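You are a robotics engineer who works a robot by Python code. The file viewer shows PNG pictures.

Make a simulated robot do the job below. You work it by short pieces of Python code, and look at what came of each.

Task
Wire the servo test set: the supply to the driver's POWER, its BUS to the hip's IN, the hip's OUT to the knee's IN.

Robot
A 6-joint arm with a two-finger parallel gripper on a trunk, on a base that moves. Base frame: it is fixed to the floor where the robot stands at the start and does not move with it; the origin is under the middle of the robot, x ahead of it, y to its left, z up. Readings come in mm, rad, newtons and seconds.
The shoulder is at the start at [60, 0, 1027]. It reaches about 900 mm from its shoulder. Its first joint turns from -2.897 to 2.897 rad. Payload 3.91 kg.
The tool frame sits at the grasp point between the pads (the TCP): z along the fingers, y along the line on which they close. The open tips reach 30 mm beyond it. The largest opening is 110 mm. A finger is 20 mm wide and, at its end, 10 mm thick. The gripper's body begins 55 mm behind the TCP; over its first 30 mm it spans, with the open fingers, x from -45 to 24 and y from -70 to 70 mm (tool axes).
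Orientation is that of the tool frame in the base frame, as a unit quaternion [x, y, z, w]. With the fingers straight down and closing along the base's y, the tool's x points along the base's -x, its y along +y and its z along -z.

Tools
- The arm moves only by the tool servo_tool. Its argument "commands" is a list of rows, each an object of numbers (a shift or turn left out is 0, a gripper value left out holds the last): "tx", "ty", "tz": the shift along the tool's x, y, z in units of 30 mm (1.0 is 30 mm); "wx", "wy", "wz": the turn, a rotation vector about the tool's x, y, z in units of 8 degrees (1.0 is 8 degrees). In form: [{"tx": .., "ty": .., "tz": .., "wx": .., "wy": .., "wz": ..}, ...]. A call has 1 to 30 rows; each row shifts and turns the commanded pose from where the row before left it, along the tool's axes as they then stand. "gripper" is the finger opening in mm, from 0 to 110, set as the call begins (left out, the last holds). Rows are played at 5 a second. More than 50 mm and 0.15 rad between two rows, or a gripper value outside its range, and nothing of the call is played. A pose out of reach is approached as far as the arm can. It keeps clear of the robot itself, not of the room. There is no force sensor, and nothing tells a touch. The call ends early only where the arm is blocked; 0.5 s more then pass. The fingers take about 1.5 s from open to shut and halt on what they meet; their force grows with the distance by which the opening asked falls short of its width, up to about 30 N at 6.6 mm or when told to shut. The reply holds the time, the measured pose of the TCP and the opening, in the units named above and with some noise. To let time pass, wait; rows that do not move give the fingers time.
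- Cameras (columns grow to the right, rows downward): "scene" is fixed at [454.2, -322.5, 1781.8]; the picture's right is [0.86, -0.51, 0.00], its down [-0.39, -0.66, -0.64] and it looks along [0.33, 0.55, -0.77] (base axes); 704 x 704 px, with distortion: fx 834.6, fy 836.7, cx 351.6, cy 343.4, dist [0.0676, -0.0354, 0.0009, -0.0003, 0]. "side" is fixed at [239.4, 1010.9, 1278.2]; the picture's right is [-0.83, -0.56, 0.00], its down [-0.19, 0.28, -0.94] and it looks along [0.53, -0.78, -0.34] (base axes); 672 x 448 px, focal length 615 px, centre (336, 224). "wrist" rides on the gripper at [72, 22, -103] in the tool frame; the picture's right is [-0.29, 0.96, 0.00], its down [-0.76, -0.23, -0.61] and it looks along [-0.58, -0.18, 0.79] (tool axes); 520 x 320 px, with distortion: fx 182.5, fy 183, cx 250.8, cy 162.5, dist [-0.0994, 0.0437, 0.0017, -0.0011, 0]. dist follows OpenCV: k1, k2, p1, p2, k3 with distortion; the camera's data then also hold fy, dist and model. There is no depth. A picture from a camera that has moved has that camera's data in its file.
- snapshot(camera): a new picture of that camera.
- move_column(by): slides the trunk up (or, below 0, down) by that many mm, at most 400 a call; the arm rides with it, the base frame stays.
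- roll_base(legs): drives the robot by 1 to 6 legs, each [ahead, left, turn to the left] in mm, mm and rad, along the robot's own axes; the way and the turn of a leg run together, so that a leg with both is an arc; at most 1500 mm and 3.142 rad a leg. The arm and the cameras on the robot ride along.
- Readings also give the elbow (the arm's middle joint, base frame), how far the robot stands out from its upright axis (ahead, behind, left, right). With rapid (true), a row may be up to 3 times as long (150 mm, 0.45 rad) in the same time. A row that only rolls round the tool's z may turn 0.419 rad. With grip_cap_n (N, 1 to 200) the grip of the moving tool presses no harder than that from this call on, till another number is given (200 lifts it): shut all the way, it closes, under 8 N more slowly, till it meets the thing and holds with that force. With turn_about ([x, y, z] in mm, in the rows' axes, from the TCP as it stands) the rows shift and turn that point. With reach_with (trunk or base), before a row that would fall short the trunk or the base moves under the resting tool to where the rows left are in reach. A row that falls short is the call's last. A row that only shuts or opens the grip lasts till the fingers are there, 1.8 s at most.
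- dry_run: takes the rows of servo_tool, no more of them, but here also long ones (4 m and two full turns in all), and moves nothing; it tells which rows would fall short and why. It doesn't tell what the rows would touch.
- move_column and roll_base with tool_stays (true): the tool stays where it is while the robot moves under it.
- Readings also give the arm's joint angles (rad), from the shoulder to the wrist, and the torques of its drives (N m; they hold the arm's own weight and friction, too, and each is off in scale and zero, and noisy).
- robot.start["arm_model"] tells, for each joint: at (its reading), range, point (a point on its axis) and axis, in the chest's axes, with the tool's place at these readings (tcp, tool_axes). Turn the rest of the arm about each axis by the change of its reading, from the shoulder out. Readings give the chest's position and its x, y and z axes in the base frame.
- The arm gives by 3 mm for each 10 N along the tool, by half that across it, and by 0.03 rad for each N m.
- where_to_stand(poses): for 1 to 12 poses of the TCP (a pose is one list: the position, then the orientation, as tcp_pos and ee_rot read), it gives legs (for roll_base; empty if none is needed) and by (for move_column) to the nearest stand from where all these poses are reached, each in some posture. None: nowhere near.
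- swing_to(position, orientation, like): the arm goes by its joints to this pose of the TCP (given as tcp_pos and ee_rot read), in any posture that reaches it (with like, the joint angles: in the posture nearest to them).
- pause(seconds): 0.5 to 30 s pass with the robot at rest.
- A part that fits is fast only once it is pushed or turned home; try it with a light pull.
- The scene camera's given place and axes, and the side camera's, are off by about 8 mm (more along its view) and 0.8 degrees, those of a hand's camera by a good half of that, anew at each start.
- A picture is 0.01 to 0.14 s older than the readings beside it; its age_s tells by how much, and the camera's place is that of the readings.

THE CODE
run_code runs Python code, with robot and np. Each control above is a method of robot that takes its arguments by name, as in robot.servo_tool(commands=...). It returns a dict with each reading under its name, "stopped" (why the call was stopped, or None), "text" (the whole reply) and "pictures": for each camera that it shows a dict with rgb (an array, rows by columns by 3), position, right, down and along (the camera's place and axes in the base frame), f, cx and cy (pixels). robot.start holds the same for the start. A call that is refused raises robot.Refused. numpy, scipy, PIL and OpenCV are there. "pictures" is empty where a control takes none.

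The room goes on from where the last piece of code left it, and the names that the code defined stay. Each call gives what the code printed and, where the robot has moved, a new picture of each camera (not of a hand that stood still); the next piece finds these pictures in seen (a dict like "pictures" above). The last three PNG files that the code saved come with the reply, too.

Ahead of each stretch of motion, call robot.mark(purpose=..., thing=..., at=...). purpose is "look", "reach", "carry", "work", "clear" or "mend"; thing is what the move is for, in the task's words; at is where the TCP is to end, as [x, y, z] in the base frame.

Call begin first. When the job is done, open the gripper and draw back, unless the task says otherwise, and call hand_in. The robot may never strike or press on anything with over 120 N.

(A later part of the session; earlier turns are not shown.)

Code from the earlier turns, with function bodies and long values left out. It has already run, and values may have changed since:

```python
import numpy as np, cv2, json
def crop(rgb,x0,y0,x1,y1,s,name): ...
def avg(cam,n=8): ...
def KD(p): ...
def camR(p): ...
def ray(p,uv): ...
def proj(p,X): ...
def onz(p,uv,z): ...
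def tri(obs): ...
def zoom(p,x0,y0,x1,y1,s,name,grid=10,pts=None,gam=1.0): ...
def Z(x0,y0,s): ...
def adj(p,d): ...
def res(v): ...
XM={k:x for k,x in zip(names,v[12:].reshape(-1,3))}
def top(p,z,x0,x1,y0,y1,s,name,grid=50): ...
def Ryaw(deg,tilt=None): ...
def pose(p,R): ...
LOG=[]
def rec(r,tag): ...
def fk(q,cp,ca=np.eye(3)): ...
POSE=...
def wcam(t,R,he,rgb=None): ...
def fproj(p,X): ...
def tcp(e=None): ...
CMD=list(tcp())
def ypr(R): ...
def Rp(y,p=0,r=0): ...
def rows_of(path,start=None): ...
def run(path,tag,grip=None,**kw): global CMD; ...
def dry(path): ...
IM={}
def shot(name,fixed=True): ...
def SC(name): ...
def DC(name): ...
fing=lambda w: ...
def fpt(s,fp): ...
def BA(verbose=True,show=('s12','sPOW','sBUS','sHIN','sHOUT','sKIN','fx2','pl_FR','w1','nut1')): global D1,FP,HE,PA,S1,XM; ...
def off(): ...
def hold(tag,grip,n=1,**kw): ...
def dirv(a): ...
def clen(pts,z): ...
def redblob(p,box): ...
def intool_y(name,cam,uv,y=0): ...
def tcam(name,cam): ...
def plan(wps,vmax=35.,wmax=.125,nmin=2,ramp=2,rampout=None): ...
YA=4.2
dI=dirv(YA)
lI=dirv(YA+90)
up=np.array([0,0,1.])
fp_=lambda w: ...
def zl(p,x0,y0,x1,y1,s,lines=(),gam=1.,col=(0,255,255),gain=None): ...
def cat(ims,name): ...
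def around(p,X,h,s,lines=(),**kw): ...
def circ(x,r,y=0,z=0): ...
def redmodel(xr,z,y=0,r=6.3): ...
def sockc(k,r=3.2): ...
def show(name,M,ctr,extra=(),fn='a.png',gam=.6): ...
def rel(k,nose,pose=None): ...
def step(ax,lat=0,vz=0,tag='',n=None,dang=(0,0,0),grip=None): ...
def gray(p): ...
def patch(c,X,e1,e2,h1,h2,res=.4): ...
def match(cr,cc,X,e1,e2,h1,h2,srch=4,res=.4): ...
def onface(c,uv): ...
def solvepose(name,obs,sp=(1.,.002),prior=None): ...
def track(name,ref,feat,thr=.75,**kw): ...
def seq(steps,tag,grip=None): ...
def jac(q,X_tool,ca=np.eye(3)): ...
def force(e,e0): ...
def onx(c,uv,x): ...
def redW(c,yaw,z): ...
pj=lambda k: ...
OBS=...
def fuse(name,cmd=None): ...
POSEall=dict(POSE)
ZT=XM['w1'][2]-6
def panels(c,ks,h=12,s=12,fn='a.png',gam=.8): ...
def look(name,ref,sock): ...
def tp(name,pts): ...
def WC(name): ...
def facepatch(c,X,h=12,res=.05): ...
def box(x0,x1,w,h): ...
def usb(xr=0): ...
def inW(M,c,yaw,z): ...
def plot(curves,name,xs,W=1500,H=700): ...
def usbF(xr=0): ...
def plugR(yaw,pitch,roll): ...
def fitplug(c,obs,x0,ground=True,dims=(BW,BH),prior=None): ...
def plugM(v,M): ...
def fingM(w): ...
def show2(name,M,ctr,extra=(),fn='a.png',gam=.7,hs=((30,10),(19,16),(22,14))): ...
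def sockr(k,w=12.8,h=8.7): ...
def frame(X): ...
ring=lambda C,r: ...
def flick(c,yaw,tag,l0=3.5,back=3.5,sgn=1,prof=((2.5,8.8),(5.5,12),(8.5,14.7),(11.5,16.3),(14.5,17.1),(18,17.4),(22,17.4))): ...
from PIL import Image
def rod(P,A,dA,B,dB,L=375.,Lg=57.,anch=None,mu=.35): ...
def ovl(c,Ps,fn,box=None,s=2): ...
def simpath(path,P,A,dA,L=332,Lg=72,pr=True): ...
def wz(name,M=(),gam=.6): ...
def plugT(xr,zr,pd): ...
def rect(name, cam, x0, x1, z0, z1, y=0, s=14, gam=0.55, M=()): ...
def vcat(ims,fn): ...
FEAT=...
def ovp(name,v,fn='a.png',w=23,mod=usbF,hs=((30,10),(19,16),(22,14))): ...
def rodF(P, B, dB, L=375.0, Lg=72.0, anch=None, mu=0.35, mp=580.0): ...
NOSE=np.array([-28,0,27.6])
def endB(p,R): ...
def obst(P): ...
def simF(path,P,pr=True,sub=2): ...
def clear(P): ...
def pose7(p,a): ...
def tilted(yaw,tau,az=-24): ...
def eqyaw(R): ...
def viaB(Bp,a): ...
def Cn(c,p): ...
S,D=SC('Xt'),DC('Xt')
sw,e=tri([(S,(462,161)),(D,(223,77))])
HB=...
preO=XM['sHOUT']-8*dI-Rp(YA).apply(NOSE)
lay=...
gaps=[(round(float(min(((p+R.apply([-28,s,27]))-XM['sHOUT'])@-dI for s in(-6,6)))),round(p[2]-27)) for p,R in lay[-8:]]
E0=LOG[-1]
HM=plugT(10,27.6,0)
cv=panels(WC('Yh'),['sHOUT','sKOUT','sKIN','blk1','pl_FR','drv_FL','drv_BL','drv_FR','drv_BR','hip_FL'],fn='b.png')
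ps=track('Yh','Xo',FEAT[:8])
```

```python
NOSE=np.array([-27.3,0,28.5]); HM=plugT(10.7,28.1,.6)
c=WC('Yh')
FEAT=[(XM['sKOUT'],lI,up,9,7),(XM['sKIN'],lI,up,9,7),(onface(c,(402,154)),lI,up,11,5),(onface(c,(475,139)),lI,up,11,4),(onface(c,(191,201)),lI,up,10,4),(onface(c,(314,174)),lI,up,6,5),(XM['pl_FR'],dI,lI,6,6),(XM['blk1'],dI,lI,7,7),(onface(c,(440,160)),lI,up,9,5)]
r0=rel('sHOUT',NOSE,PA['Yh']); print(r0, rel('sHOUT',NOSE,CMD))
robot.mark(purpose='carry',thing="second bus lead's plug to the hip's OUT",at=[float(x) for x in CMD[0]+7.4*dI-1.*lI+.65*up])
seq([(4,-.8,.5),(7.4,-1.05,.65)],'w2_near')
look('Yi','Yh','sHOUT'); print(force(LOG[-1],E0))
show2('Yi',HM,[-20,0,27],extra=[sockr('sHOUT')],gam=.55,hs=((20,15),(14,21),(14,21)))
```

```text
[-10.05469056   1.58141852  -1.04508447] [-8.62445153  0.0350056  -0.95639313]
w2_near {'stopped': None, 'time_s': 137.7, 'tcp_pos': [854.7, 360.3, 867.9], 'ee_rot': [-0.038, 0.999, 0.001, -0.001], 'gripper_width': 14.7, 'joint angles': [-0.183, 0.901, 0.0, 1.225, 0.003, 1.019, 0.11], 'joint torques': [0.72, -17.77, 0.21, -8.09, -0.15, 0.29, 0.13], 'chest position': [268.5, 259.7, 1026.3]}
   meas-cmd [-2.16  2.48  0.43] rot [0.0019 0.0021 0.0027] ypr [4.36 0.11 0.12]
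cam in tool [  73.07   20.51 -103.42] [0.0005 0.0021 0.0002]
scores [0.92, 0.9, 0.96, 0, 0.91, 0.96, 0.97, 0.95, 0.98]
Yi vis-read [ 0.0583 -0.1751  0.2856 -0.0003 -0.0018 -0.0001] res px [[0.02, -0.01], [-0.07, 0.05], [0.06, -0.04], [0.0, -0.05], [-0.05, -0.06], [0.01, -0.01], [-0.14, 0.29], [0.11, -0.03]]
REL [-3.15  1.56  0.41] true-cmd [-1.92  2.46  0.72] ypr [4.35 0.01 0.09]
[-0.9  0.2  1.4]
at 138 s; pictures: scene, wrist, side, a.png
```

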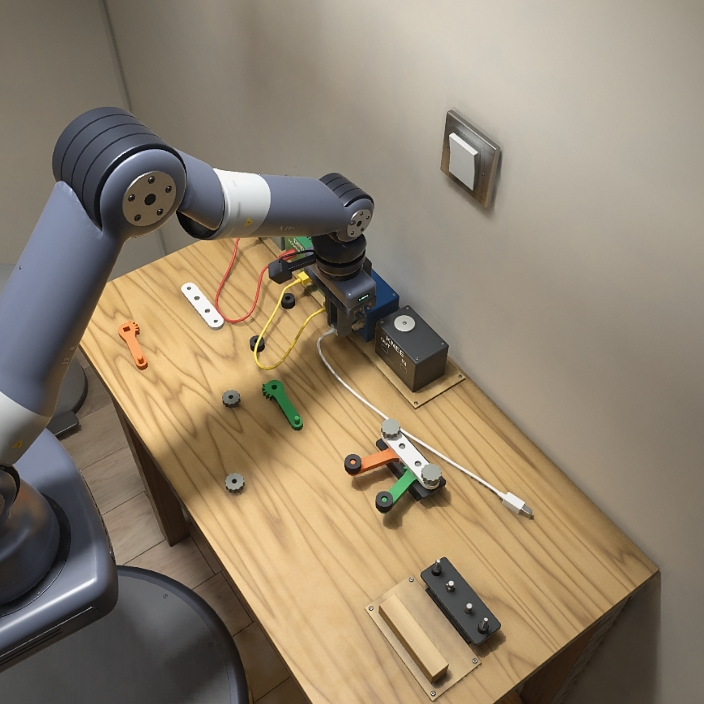

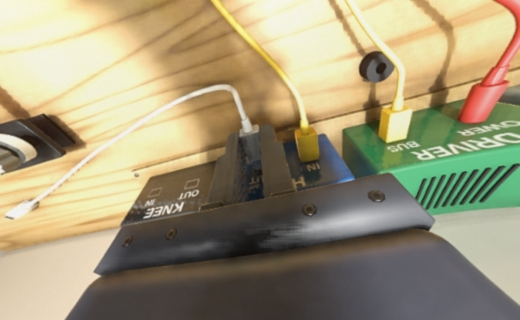

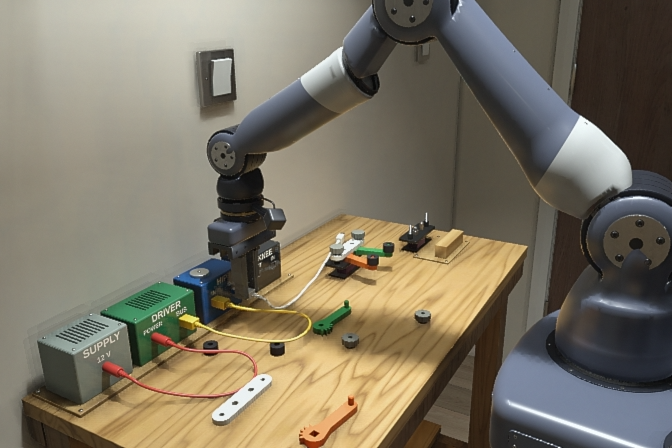

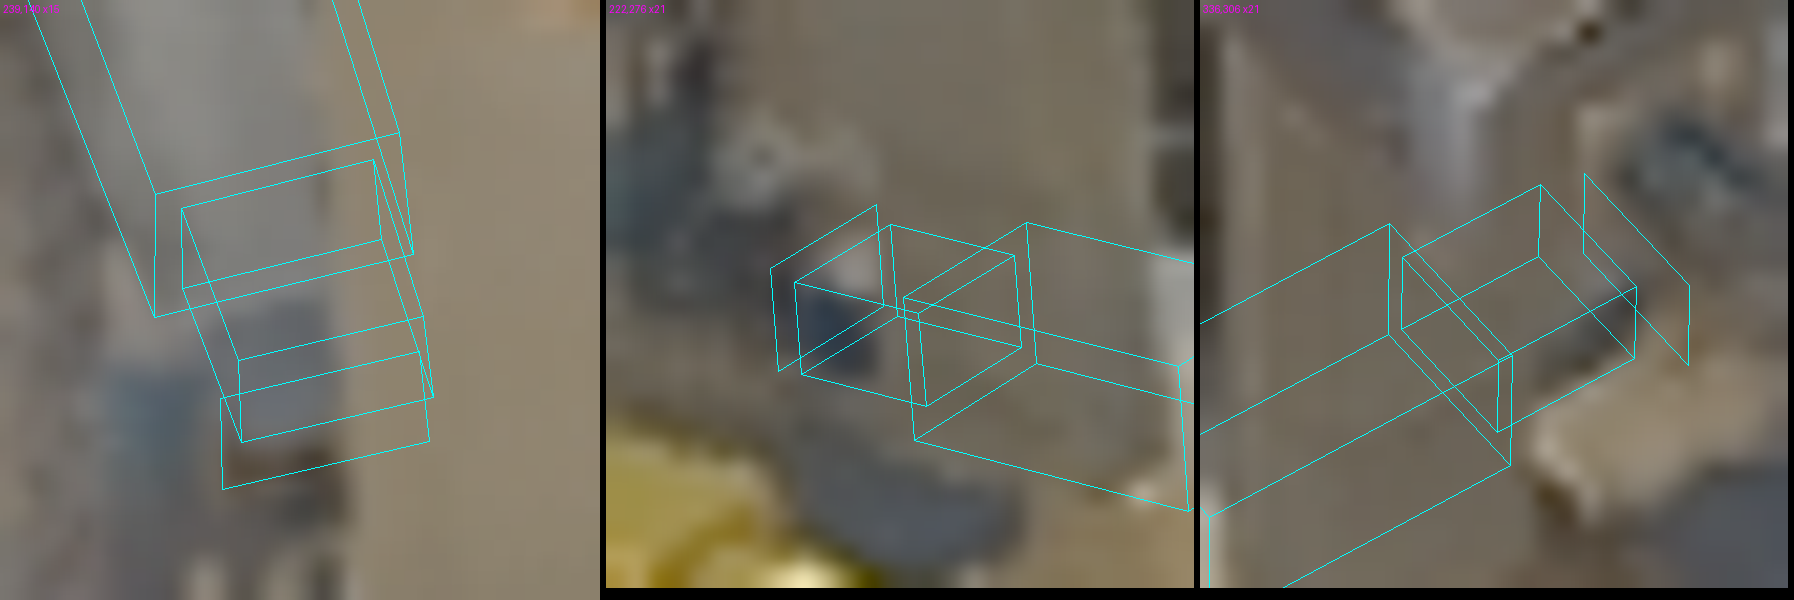

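```python
seq([(1.9,-1.1,-.2)],'w2_align')
look('Yj','Yh','sHOUT'); print(force(LOG[-1],E0),rel('sHOUT',NOSE,CMD))
show2('Yj',HM,[-20,0,27],extra=[sockr('sHOUT')],gam=.55,hs=((20,15),(14,21),(14,21)))
```

```text
w2_align {'stopped': None, 'time_s': 138.3, 'tcp_pos': [855.9, 358.7, 868.7], 'ee_rot': [-0.038, 0.999, 0.001, -0.001], 'gripper_width': 14.7, 'joint angles': [-0.182, 0.904, 0.0, 1.216, 0.003, 1.023, 0.106], 'joint torques': [1.41, -17.57, 0.5, -8.05, -0.14, 0.15, 0.11], 'chest position': [268.5, 259.7, 1026.3]}
   meas-cmd [-2.93  1.84  1.43] rot [0.0019 0.0021 0.0027] ypr [4.36 0.11 0.12]
cam in tool [  72.22   21.14 -102.82] [0.0013 0.0014 0.0003]
scores [0.92, 0.92, 0.96, 0, 0.92, 0.98, 0.98, 0.91, 0.98]
Yj vis-read [ 0.9423  0.2397 -0.681  -0.0004 -0.0021 -0.0003] res px [[0.06, -0.06], [-0.04, 0.02], [0.05, -0.06], [0.01, -0.06], [-0.03, 0.03], [-0.03, -0.01], [-0.2, 0.44], [0.12, -0.05]]
REL [-1.15  0.22  0.25] true-cmd [-1.83  2.22  0.75] ypr [ 4.34 -0.01  0.09]
[-0.2 -0.4  0.7] [ 0.67554847 -2.1149944  -0.50639313]
at 138 s; pictures: scene, wrist, side, a.png
```

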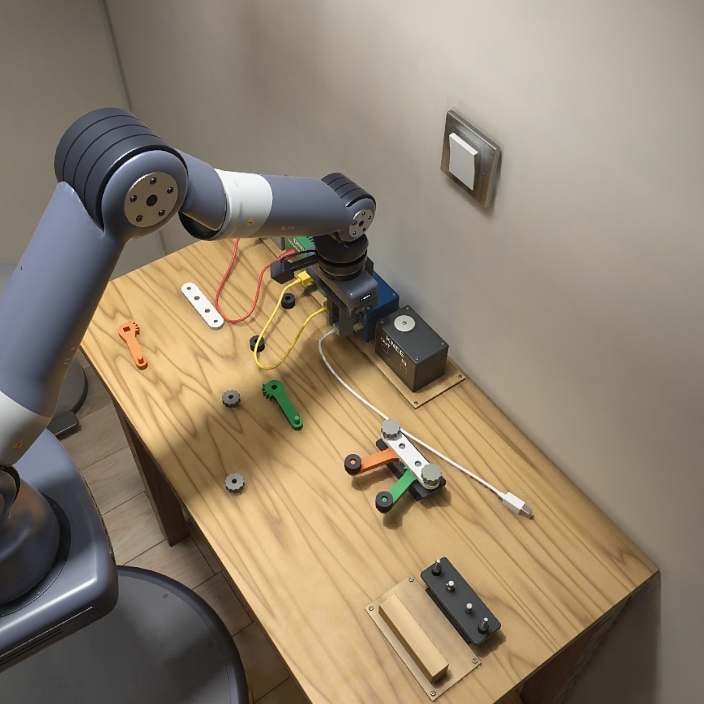

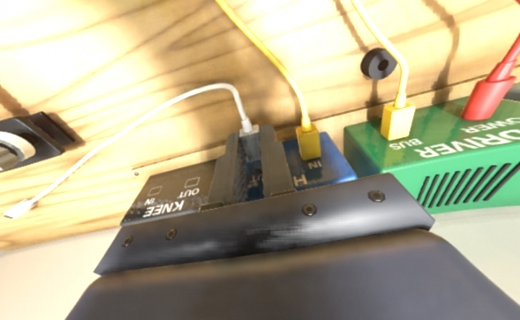

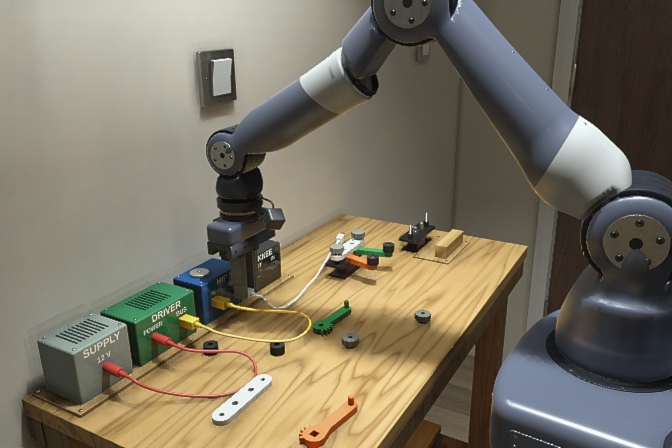

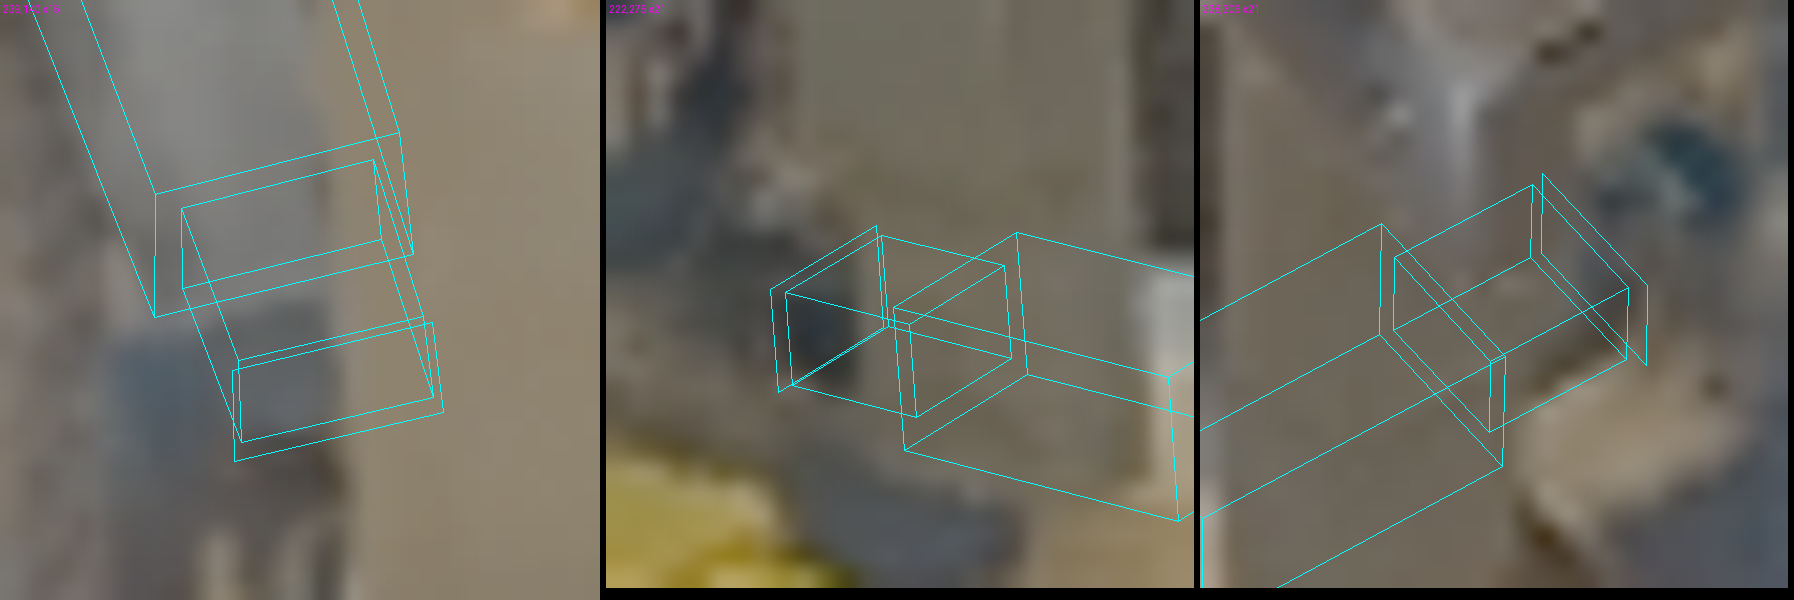

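```python
robot.mark(purpose='work',thing="second bus lead's plug into the hip's OUT",at=[float(x) for x in CMD[0]+12.5*dI])
seq([(1.6,0,-.2),(3.5,0,-.2),(5.4,0,-.2)],'w2_in1')
look('Yk','Yh','sHOUT'); print(force(LOG[-1],E0))
show2('Yk',HM,[-20,0,27],extra=[sockr('sHOUT')],gam=.55,hs=((20,15),(14,21),(14,21)))
```

```text
w2_in1 {'stopped': None, 'time_s': 139.3, 'tcp_pos': [861.7, 358.8, 868.4], 'ee_rot': [-0.038, 0.999, 0.0, -0.004], 'gripper_width': 14.7, 'joint angles': [-0.178, 0.918, 0.0, 1.194, 0.003, 1.037, 0.103], 'joint torques': [1.24, -18.41, 0.42, -10.47, -0.19, -0.92, 0.08], 'chest position': [268.2, 259.7, 1026.3]}
   meas-cmd [-2.52  1.55  1.33] rot [-0.0003  0.008   0.0027] ypr [4.36 0.46 0.02]
cam in tool [  74.29   20.37 -102.1 ] [-0.0022  0.0002  0.0016]
scores [0.9, 0.93, 0.96, 0, 0.92, 0.94, 0.98, 0.78, 0.98]
Yk vis-read [-0.7645 -0.0168 -1.147   0.0012 -0.003  -0.0001] res px [[-0.09, 0.03], [-0.01, -0.03], [0.09, -0.07], [0.03, -0.1], [-0.07, -0.07], [0.05, -0.03], [-0.38, 0.58], [0.19, 0.01]]
REL [ 2.77 -0.24 -0.66] true-cmd [-3.16  1.77  0.18] ypr [4.35 0.28 0.07]
[4.5 0.1 1. ]
at 139 s; pictures: scene, wrist, side, a.png
```

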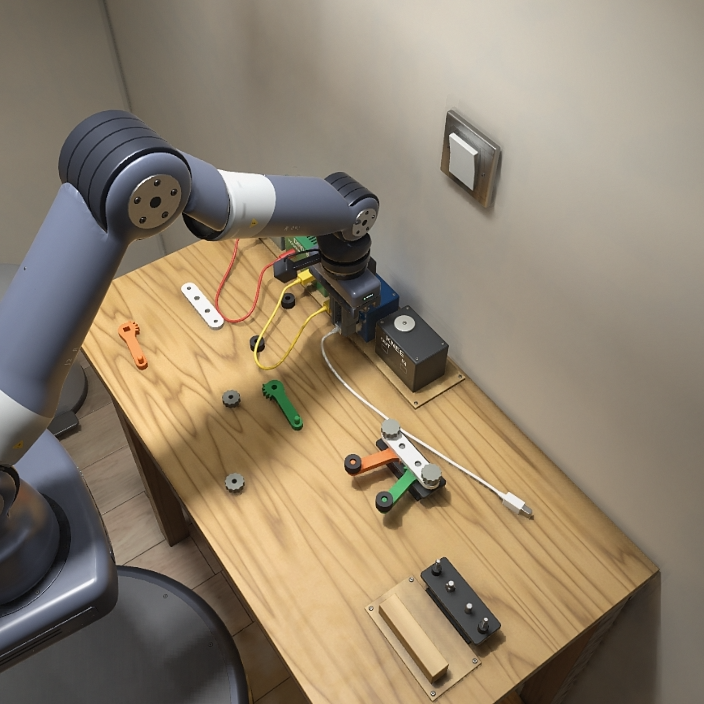

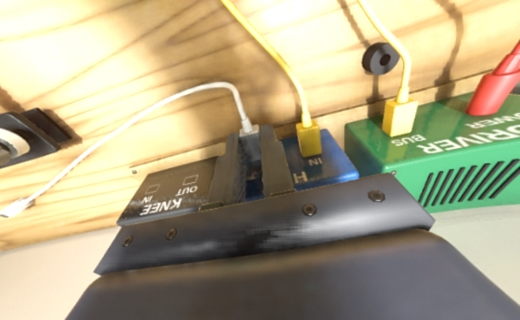

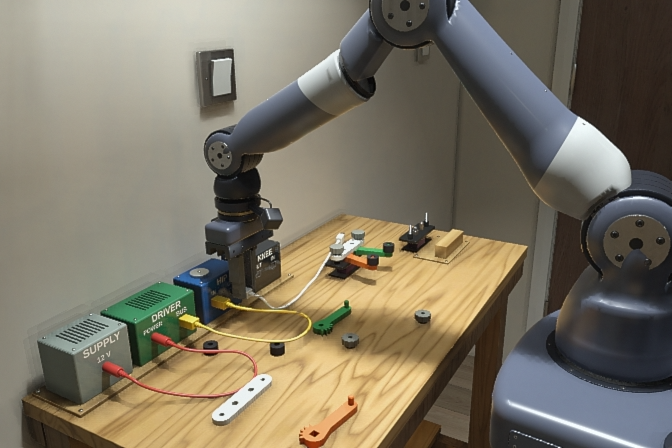

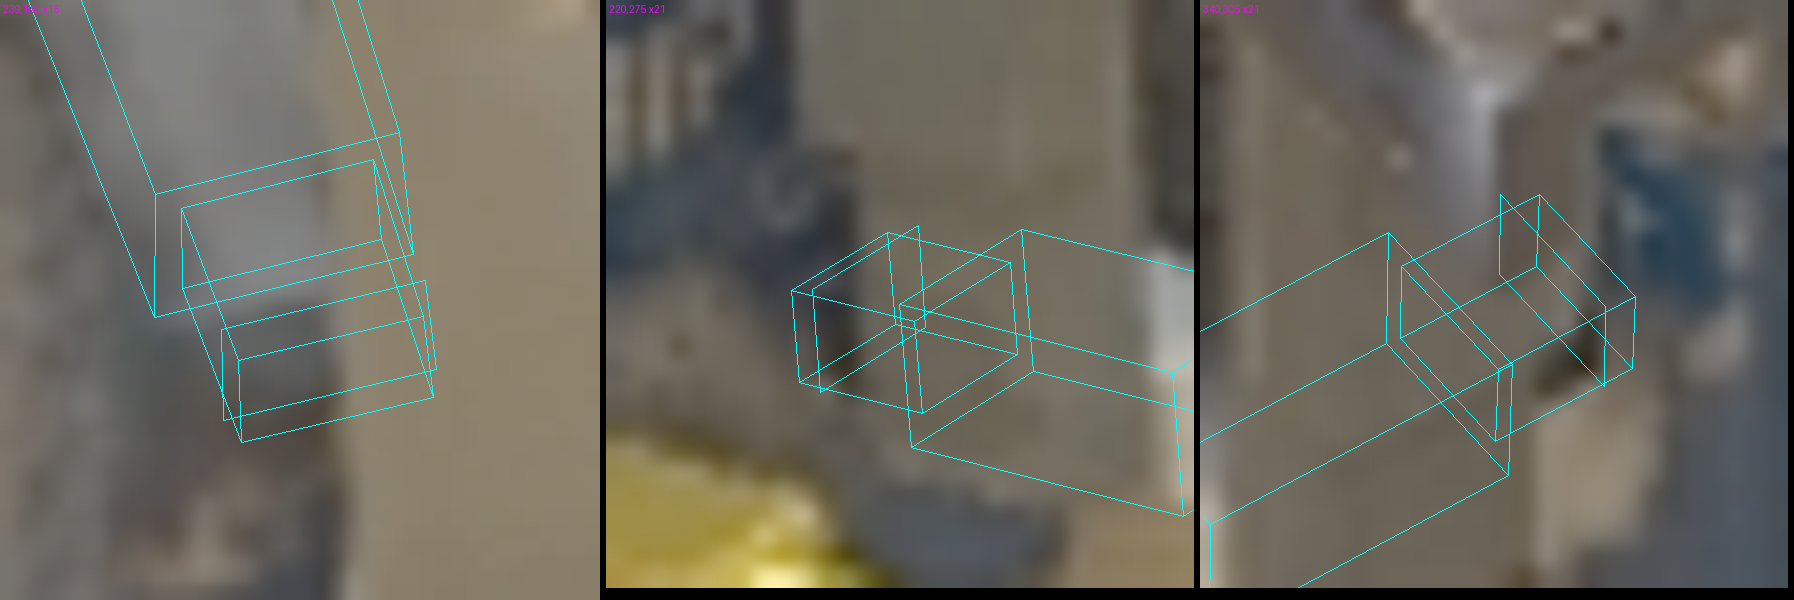

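```python
seq([(2.5,0,.2),(5.5,0,.2),(8.7,0,.2),(12,0,.2),(14.8,0,.2)],'w2_in2')
look('Yl','Yh','sHOUT'); print(force(LOG[-1],E0))
show2('Yl',HM,[-20,0,27],extra=[sockr('sHOUT')],gam=.55,hs=((30,10),(14,21),(14,21)))
```

```text
w2_in2 {'stopped': None, 'time_s': 140.5, 'tcp_pos': [870.4, 359.4, 867.9], 'ee_rot': [-0.038, 0.999, 0.001, -0.012], 'gripper_width': 14.7, 'joint angles': [-0.176, 0.949, 0.0, 1.131, 0.005, 1.084, 0.099], 'joint torques': [3.17, -20.01, 0.47, -17.78, -0.51, -5.01, 0.04], 'chest position': [267.1, 260.2, 1026.7]}
   meas-cmd [-8.58  1.06  0.63] rot [0.0011 0.0241 0.0027] ypr [4.36 1.37 0.17]
cam in tool [  74.02   21.8  -101.6 ] [0.0011 0.0004 0.001 ]
scores [0.92, 0.91, 0.94, 0, 0.96, 0.96, 0.97, 0.68, 0.98]
Yl vis-read [-0.0768  0.0683 -0.2571 -0.0003 -0.0001  0.0011] res px [[-0.1, 0.1], [0.1, 0.05], [-0.02, 0.01], [0.02, -0.09], [-0.0, -0.04], [-0.02, -0.0], [0.02, -0.01]]
REL [11.64 -0.18 -0.77] true-cmd [-8.55  1.76  0.37] ypr [4.42 1.36 0.15]
[22.5 -0.6 -1.5]
at 141 s; pictures: scene, wrist, side, a.png
```

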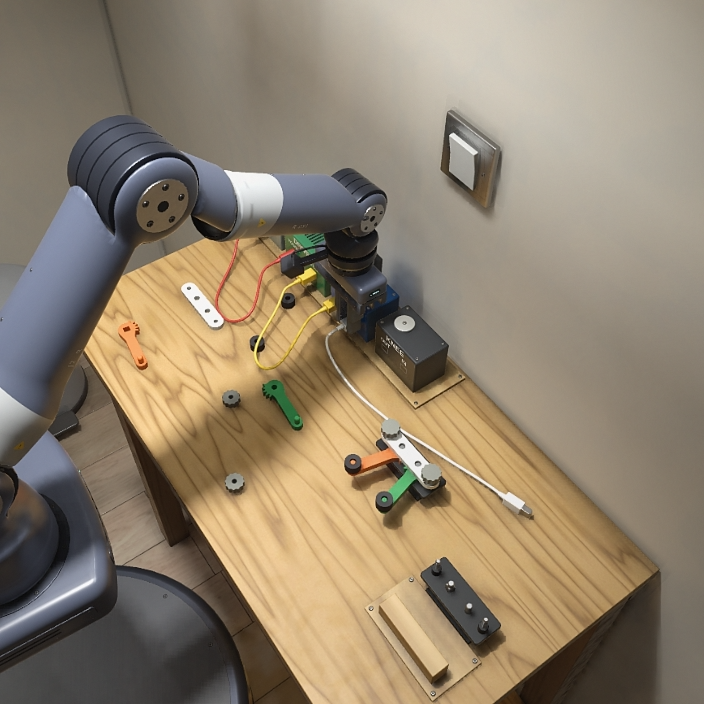

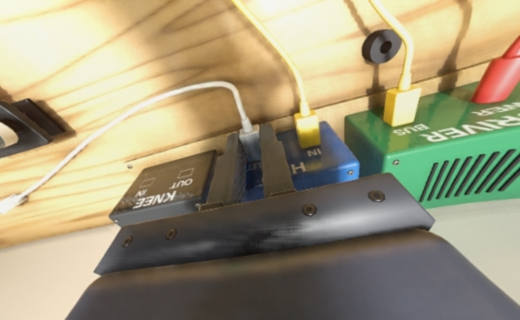

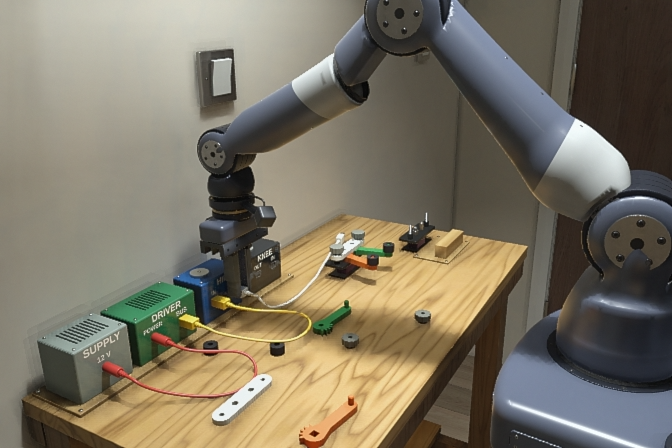

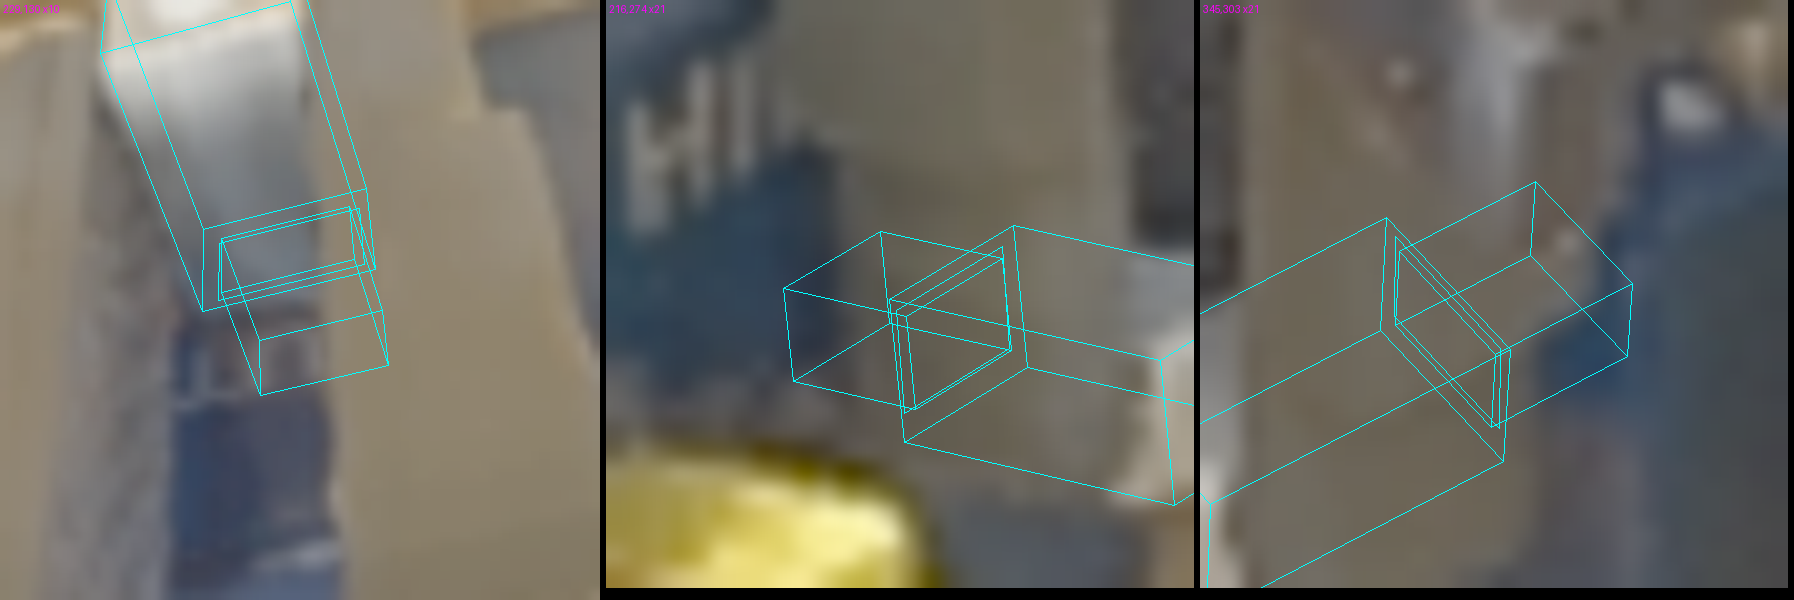

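```python
robot.mark(purpose='work',thing="bus plug in the hip's OUT: light pull",at=[float(x) for x in CMD[0]-8.7*dI])
seq([(1,0,0),(-3,0,0),(-7,0,0),(-8.7,0,0)],'w2_pull')
look('Ym','Yh','sHOUT'); print(force(LOG[-1],E0))
cat([zl(SC('Ym'),492,482,542,527,16,gam=.9),zl(DC('Ym'),325,222,360,252,20,gam=.9)],'a.png')
zl(WC('Ym'),0,170,70,240,12).save('b.png')
```

```text
w2_pull {'stopped': None, 'time_s': 141.5, 'tcp_pos': [869.4, 360.1, 867.2], 'ee_rot': [-0.037, 0.999, 0.001, -0.001], 'gripper_width': 14.7, 'joint angles': [-0.178, 0.934, 0.0, 1.162, 0.003, 1.045, 0.103], 'joint torques': [1.85, -18.09, -0.1, -6.86, -0.31, 0.66, 0.11], 'chest position': [269.8, 259.5, 1026.3]}
   meas-cmd [-0.9   2.4  -0.07] rot [0.0019 0.0021 0.0007] ypr [4.24 0.11 0.12]
cam in tool [  71.64   21.25 -101.92] [-0.0013 -0.0002 -0.0017]
scores [0.9, 0.93, 0.94, 0, 0.94, 0.96, 0.97, 0.69, 0.97]
Ym vis-read [ 0.2962 -0.603   0.0096  0.0004 -0.0003  0.0016] res px [[-0.09, 0.06], [0.07, 0.03], [0.0, 0.01], [0.01, -0.08], [-0.07, -0.04], [0.03, 0.04], [0.02, 0.0]]
REL [11.66 -0.15 -0.61] true-cmd [-0.47  1.84 -0.06] ypr [4.33 0.09 0.14]
[-2.6 -1.5  1.9]
at 142 s; pictures: scene, wrist, side, a.png, b.png
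```

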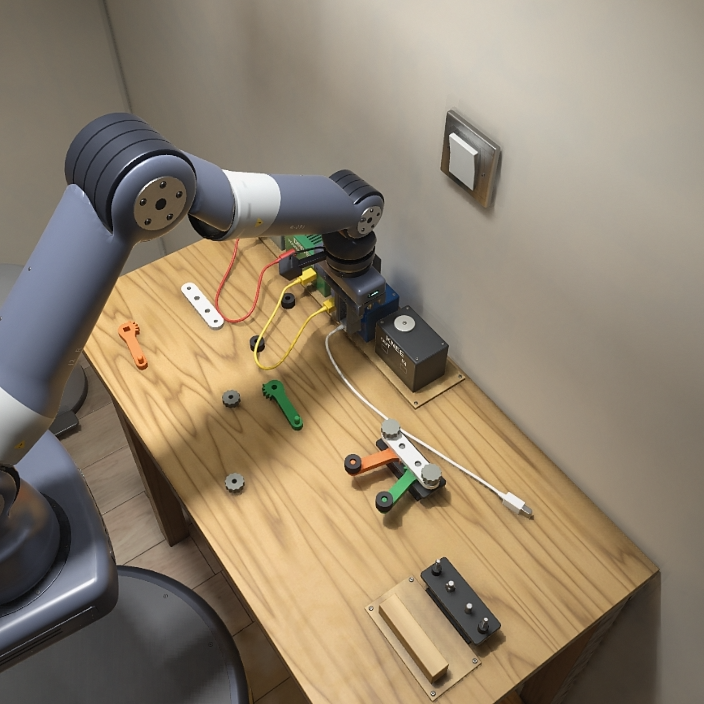

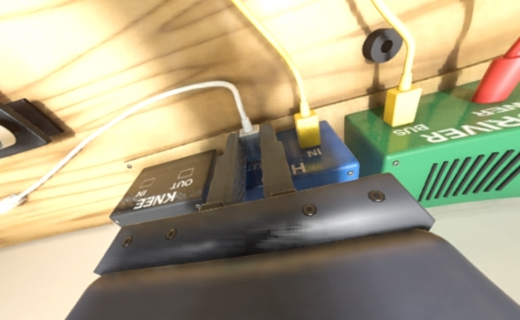

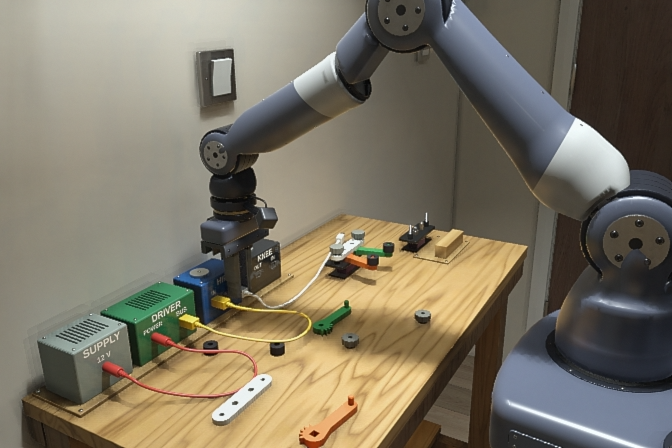

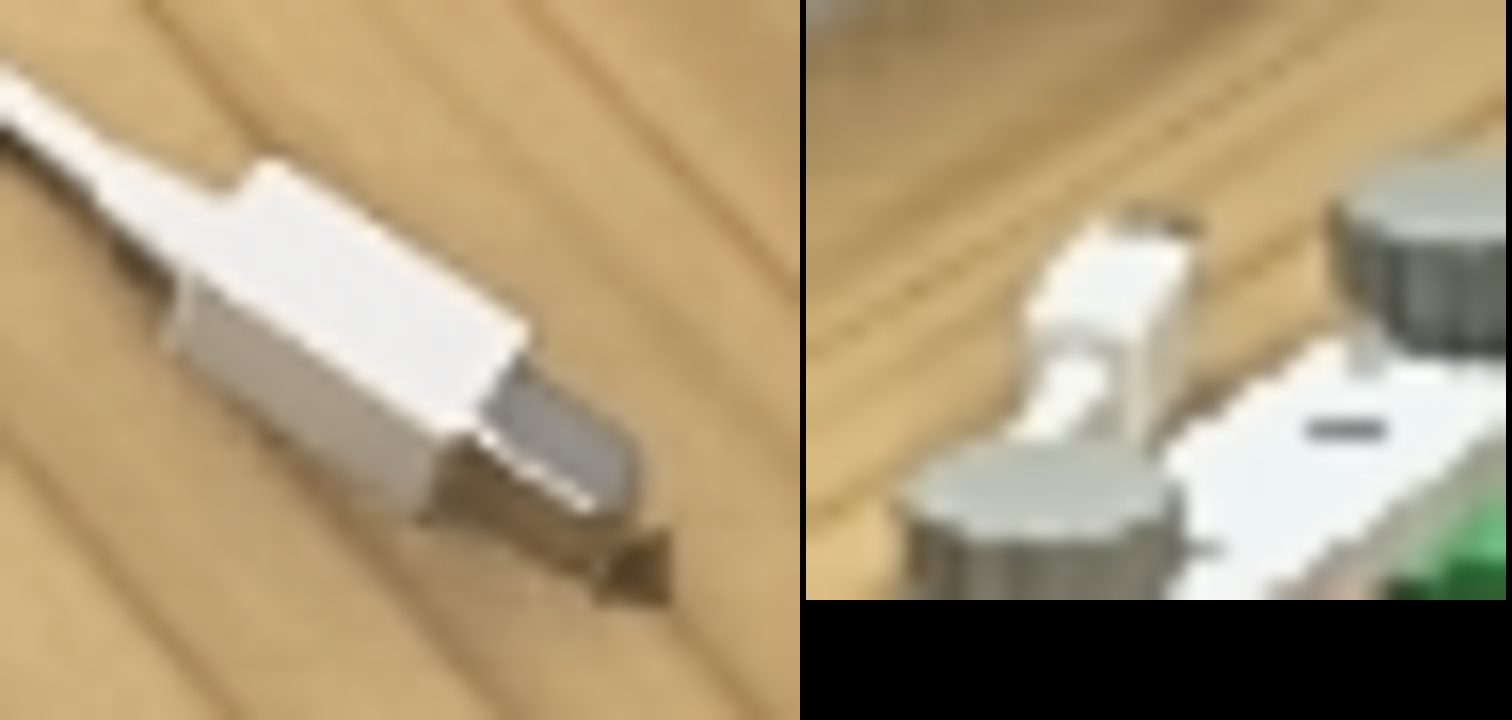

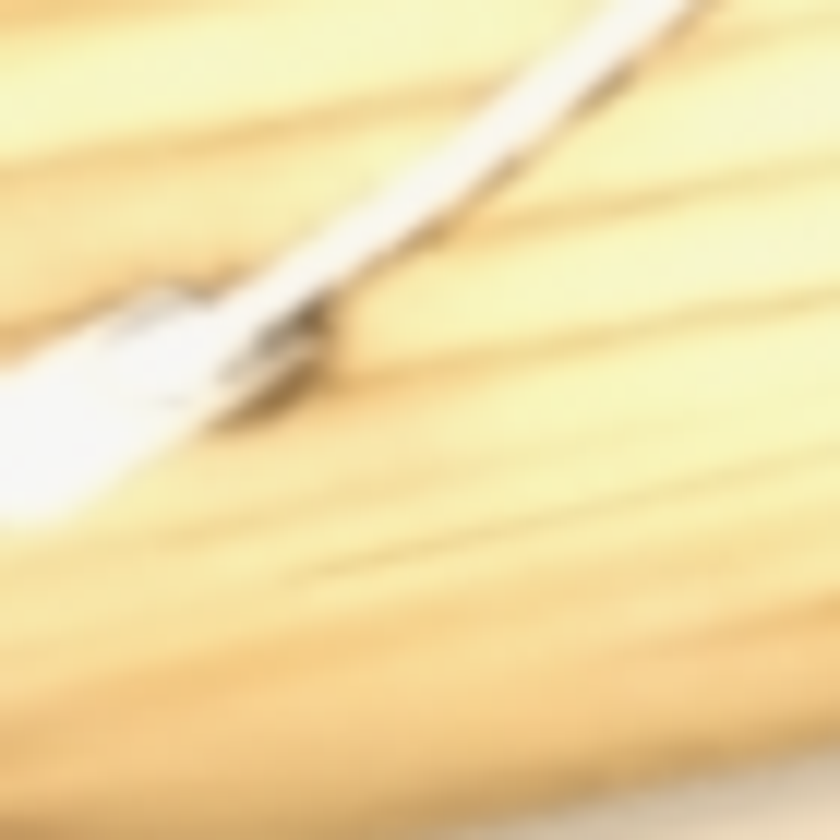

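```python
seq([(-1.2,0,0)],'w2_pull2'); look('Yn','Yh','sHOUT'); print(force(LOG[-1],E0))
zs=Z(492,482,16); zd=Z(325,222,20); S,D=SC('Ym'),DC('Ym')
def ob(w,h): return [(S,[-13,w,h],zs(272,160)),(S,[-13,-w,h],zs(192,265)),(S,[13,w,h],zs(530,328)),(S,[13,-w,h],zs(445,438)),(S,[13,-w,-h],zs(420,518)),(S,[-13,-w,-h],zs(168,347)),(D,[-13,w,h],zd(1030-806,318)),(D,[-13,-w,h],zd(1148-806,330)),(D,[13,-w,h],zd(1195-806,240))]
v1=fitplug(None,ob(6,7.5),[905,10,808.4,-75,0,0],dims=(12,15)); v2=fitplug(None,ob(7.5,6),[905,10,807,-75,0,0],dims=(15,12))
M=plugM(v1,usb(13)); cat([zl(S,492,482,542,527,16,M,gam=.9),zl(D,325,222,360,252,20,M,gam=.9)],'a.png')
```

```text
w2_pull2 {'stopped': None, 'time_s': 141.9, 'tcp_pos': [869.3, 360.1, 867.2], 'ee_rot': [-0.037, 0.999, 0.001, 0.0], 'gripper_width': 14.7, 'joint angles': [-0.178, 0.93, 0.0, 1.168, 0.003, 1.04, 0.103], 'joint torques': [0.36, -18.58, 0.11, -5.44, -0.18, 1.52, 0.11], 'chest position': [270.1, 259.5, 1026.3]}
   meas-cmd [ 0.2   2.49 -0.07] rot [0.002  0.0001 0.0007] ypr [ 4.24 -0.    0.11]
cam in tool [  73.94   19.83 -102.77] [-0.0001 -0.001  -0.0019]
scores [0.9, 0.93, 0.94, 0, 0.93, 0.97, 0.97, 0.7, 0.98]
Yn vis-read [ 0.3048 -0.6073 -0.0486  0.0005 -0.0005  0.0021] res px [[-0.05, 0.05], [0.07, 0.02], [-0.0, 0.03], [-0.01, -0.11], [-0.09, -0.01], [0.03, 0.08], [0.04, -0.02]]
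REL [11.63 -0.13 -0.61] true-cmd [ 0.64  1.84 -0.12] ypr [ 4.36 -0.03  0.14]
[-6.8 -0.1  3.8]
[909.83   9.58 807.85 -71.05  -1.36   2.12] res [-1.7 -1.2 -2.  -1.3  0.9  1.1  1.5  0.5  1.9  1.4 -1.2 -0.5 -0.2 -0.8 -1.  -0.5  0.8 -0.7 -1.3 -0.7]
[909.9    9.6  808.16 -69.72  -0.8   -5.96] res [-0.2 -2.  -2.5  0.1  2.9 -0.4  1.6  1.3  0.8  1.7 -3.   0.3 -2.7  1.4 -0.  -0.4  1.1 -0.4  0.8 -0.4]
at 142 s; pictures: scene, wrist, side, a.png
```

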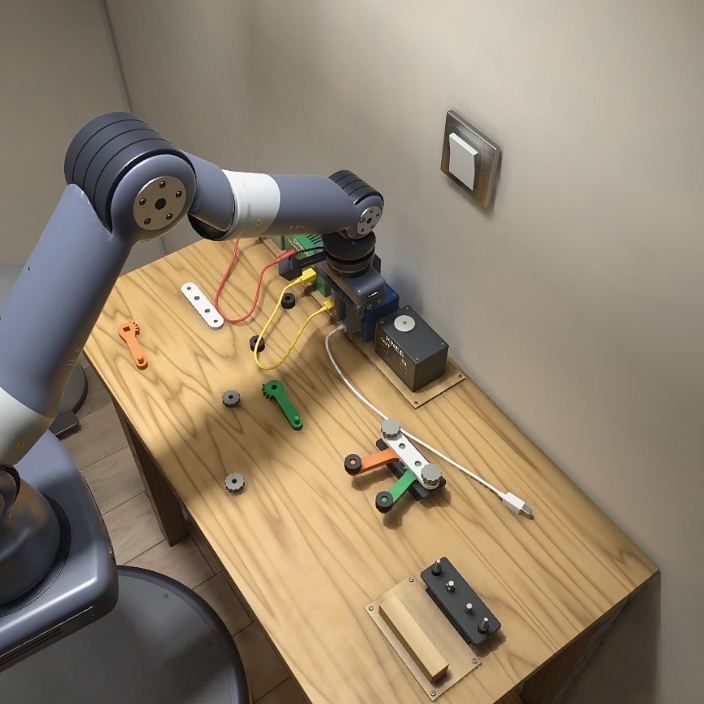

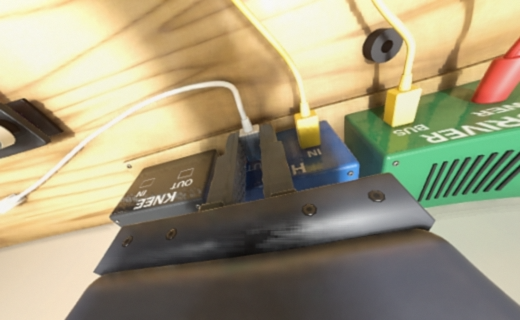

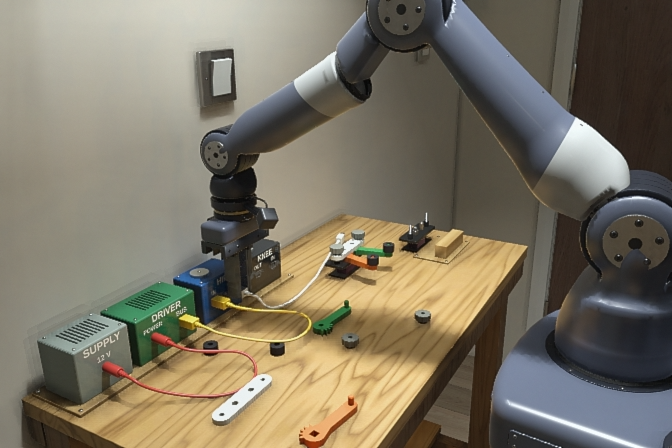

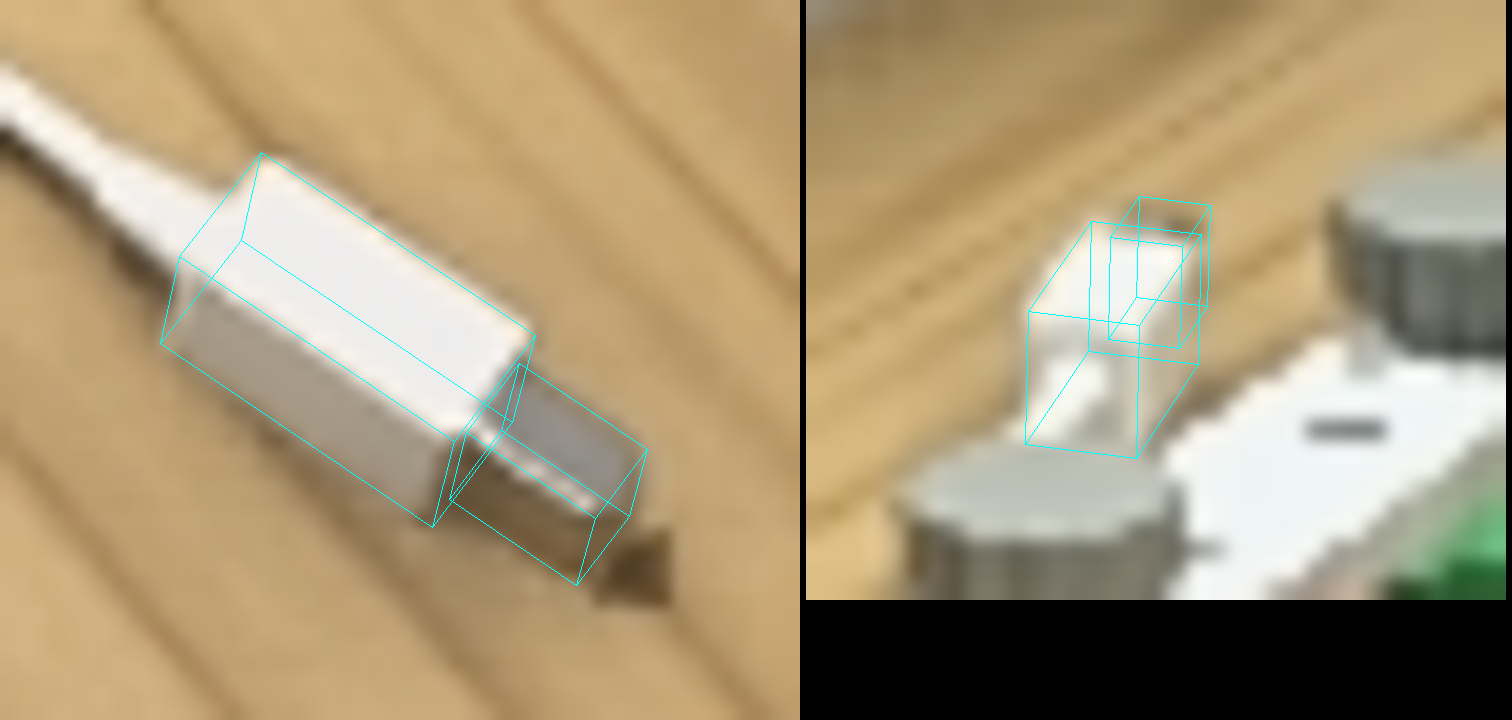

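```python
c1=v1[:2].copy(); yw=-70.5; dd=dirv(yw); l=dirv(yw-90)
q=np.r_[c1,ZT+30+19]-3.8*dd-8.5*l+[1.2,-1,0]; p=CMD[0].copy()
path=plan([(p+[-1,0,24],YA),((868,328,926),-4),((884,170,925),-42),(q+[-3,12,28],yw+1.5),(q,yw)],vmax=42,wmax=.14,rampout=3)
dry(path)
robot.mark(purpose='clear',thing="bus plug in the hip's OUT",at=[float(x) for x in p+[-1,0,24]])
hold('relW2',23)
robot.mark(purpose='reach',thing="second bus lead's other plug",at=[float(x) for x in q])
r=run(path,'preW1'); shot('Yo'); fuse('Yo',CMD)
v=np.r_[c1,ZT+7.5,yw,0,0]; ovp('Yo',v,mod=usb); print(POSE['Yo'][0]-CMD[0])
cat([around(cc,v[:3],*h,[],gam=.8) for cc,h in zip((WC('Yo'),DC('Yo'),SC('Yo')),((30,10),(19,16),(22,14)))],'b.png')
```

```text
14 every row is in reach
relW2 {'stopped': None, 'time_s': 142.5, 'tcp_pos': [866.7, 356.9, 866.8], 'ee_rot': [-0.037, 0.999, 0.001, 0.0], 'gripper_width': 22.7, 'joint angles': [-0.176, 0.925, 0.0, 1.178, 0.002, 1.035, 0.103], 'joint torques': [0.96, -17.82, 0.52, -7.89, -0.1, 0.2, 0.07], 'chest position': [269.4, 259.3, 1026.3]}
   meas-cmd [-2.4  -0.71 -0.47] ypr [ 4.24 -0.    0.11]
preW1 {'stopped': None, 'time_s': 145.9, 'tcp_pos': [918.5, 14.4, 851.6], 'ee_rot': [0.576, 0.817, -0.002, -0.002], 'gripper_width': 22.7, 'joint angles': [0.394, 1.197, 0.0, 0.682, -0.002, 1.269, 0.838], 'joint torques': [0.37, -21.02, 0.27, -9.0, -0.12, 0.01, 0.18], 'chest position': [269.0, 259.2, 1027.0]}
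   meas-cmd [ 0.72 -0.6   1.66] rot [-0.001   0.0056  0.0023] ypr [-70.37   0.06  -0.32]
cam in tool [  72.12   20.44 -103.45] [0.0011 0.0023 0.0016]
[ 0.35005096 -0.5795393   1.25539927]
at 146 s; pictures: scene, wrist, side, a.png, b.png
```

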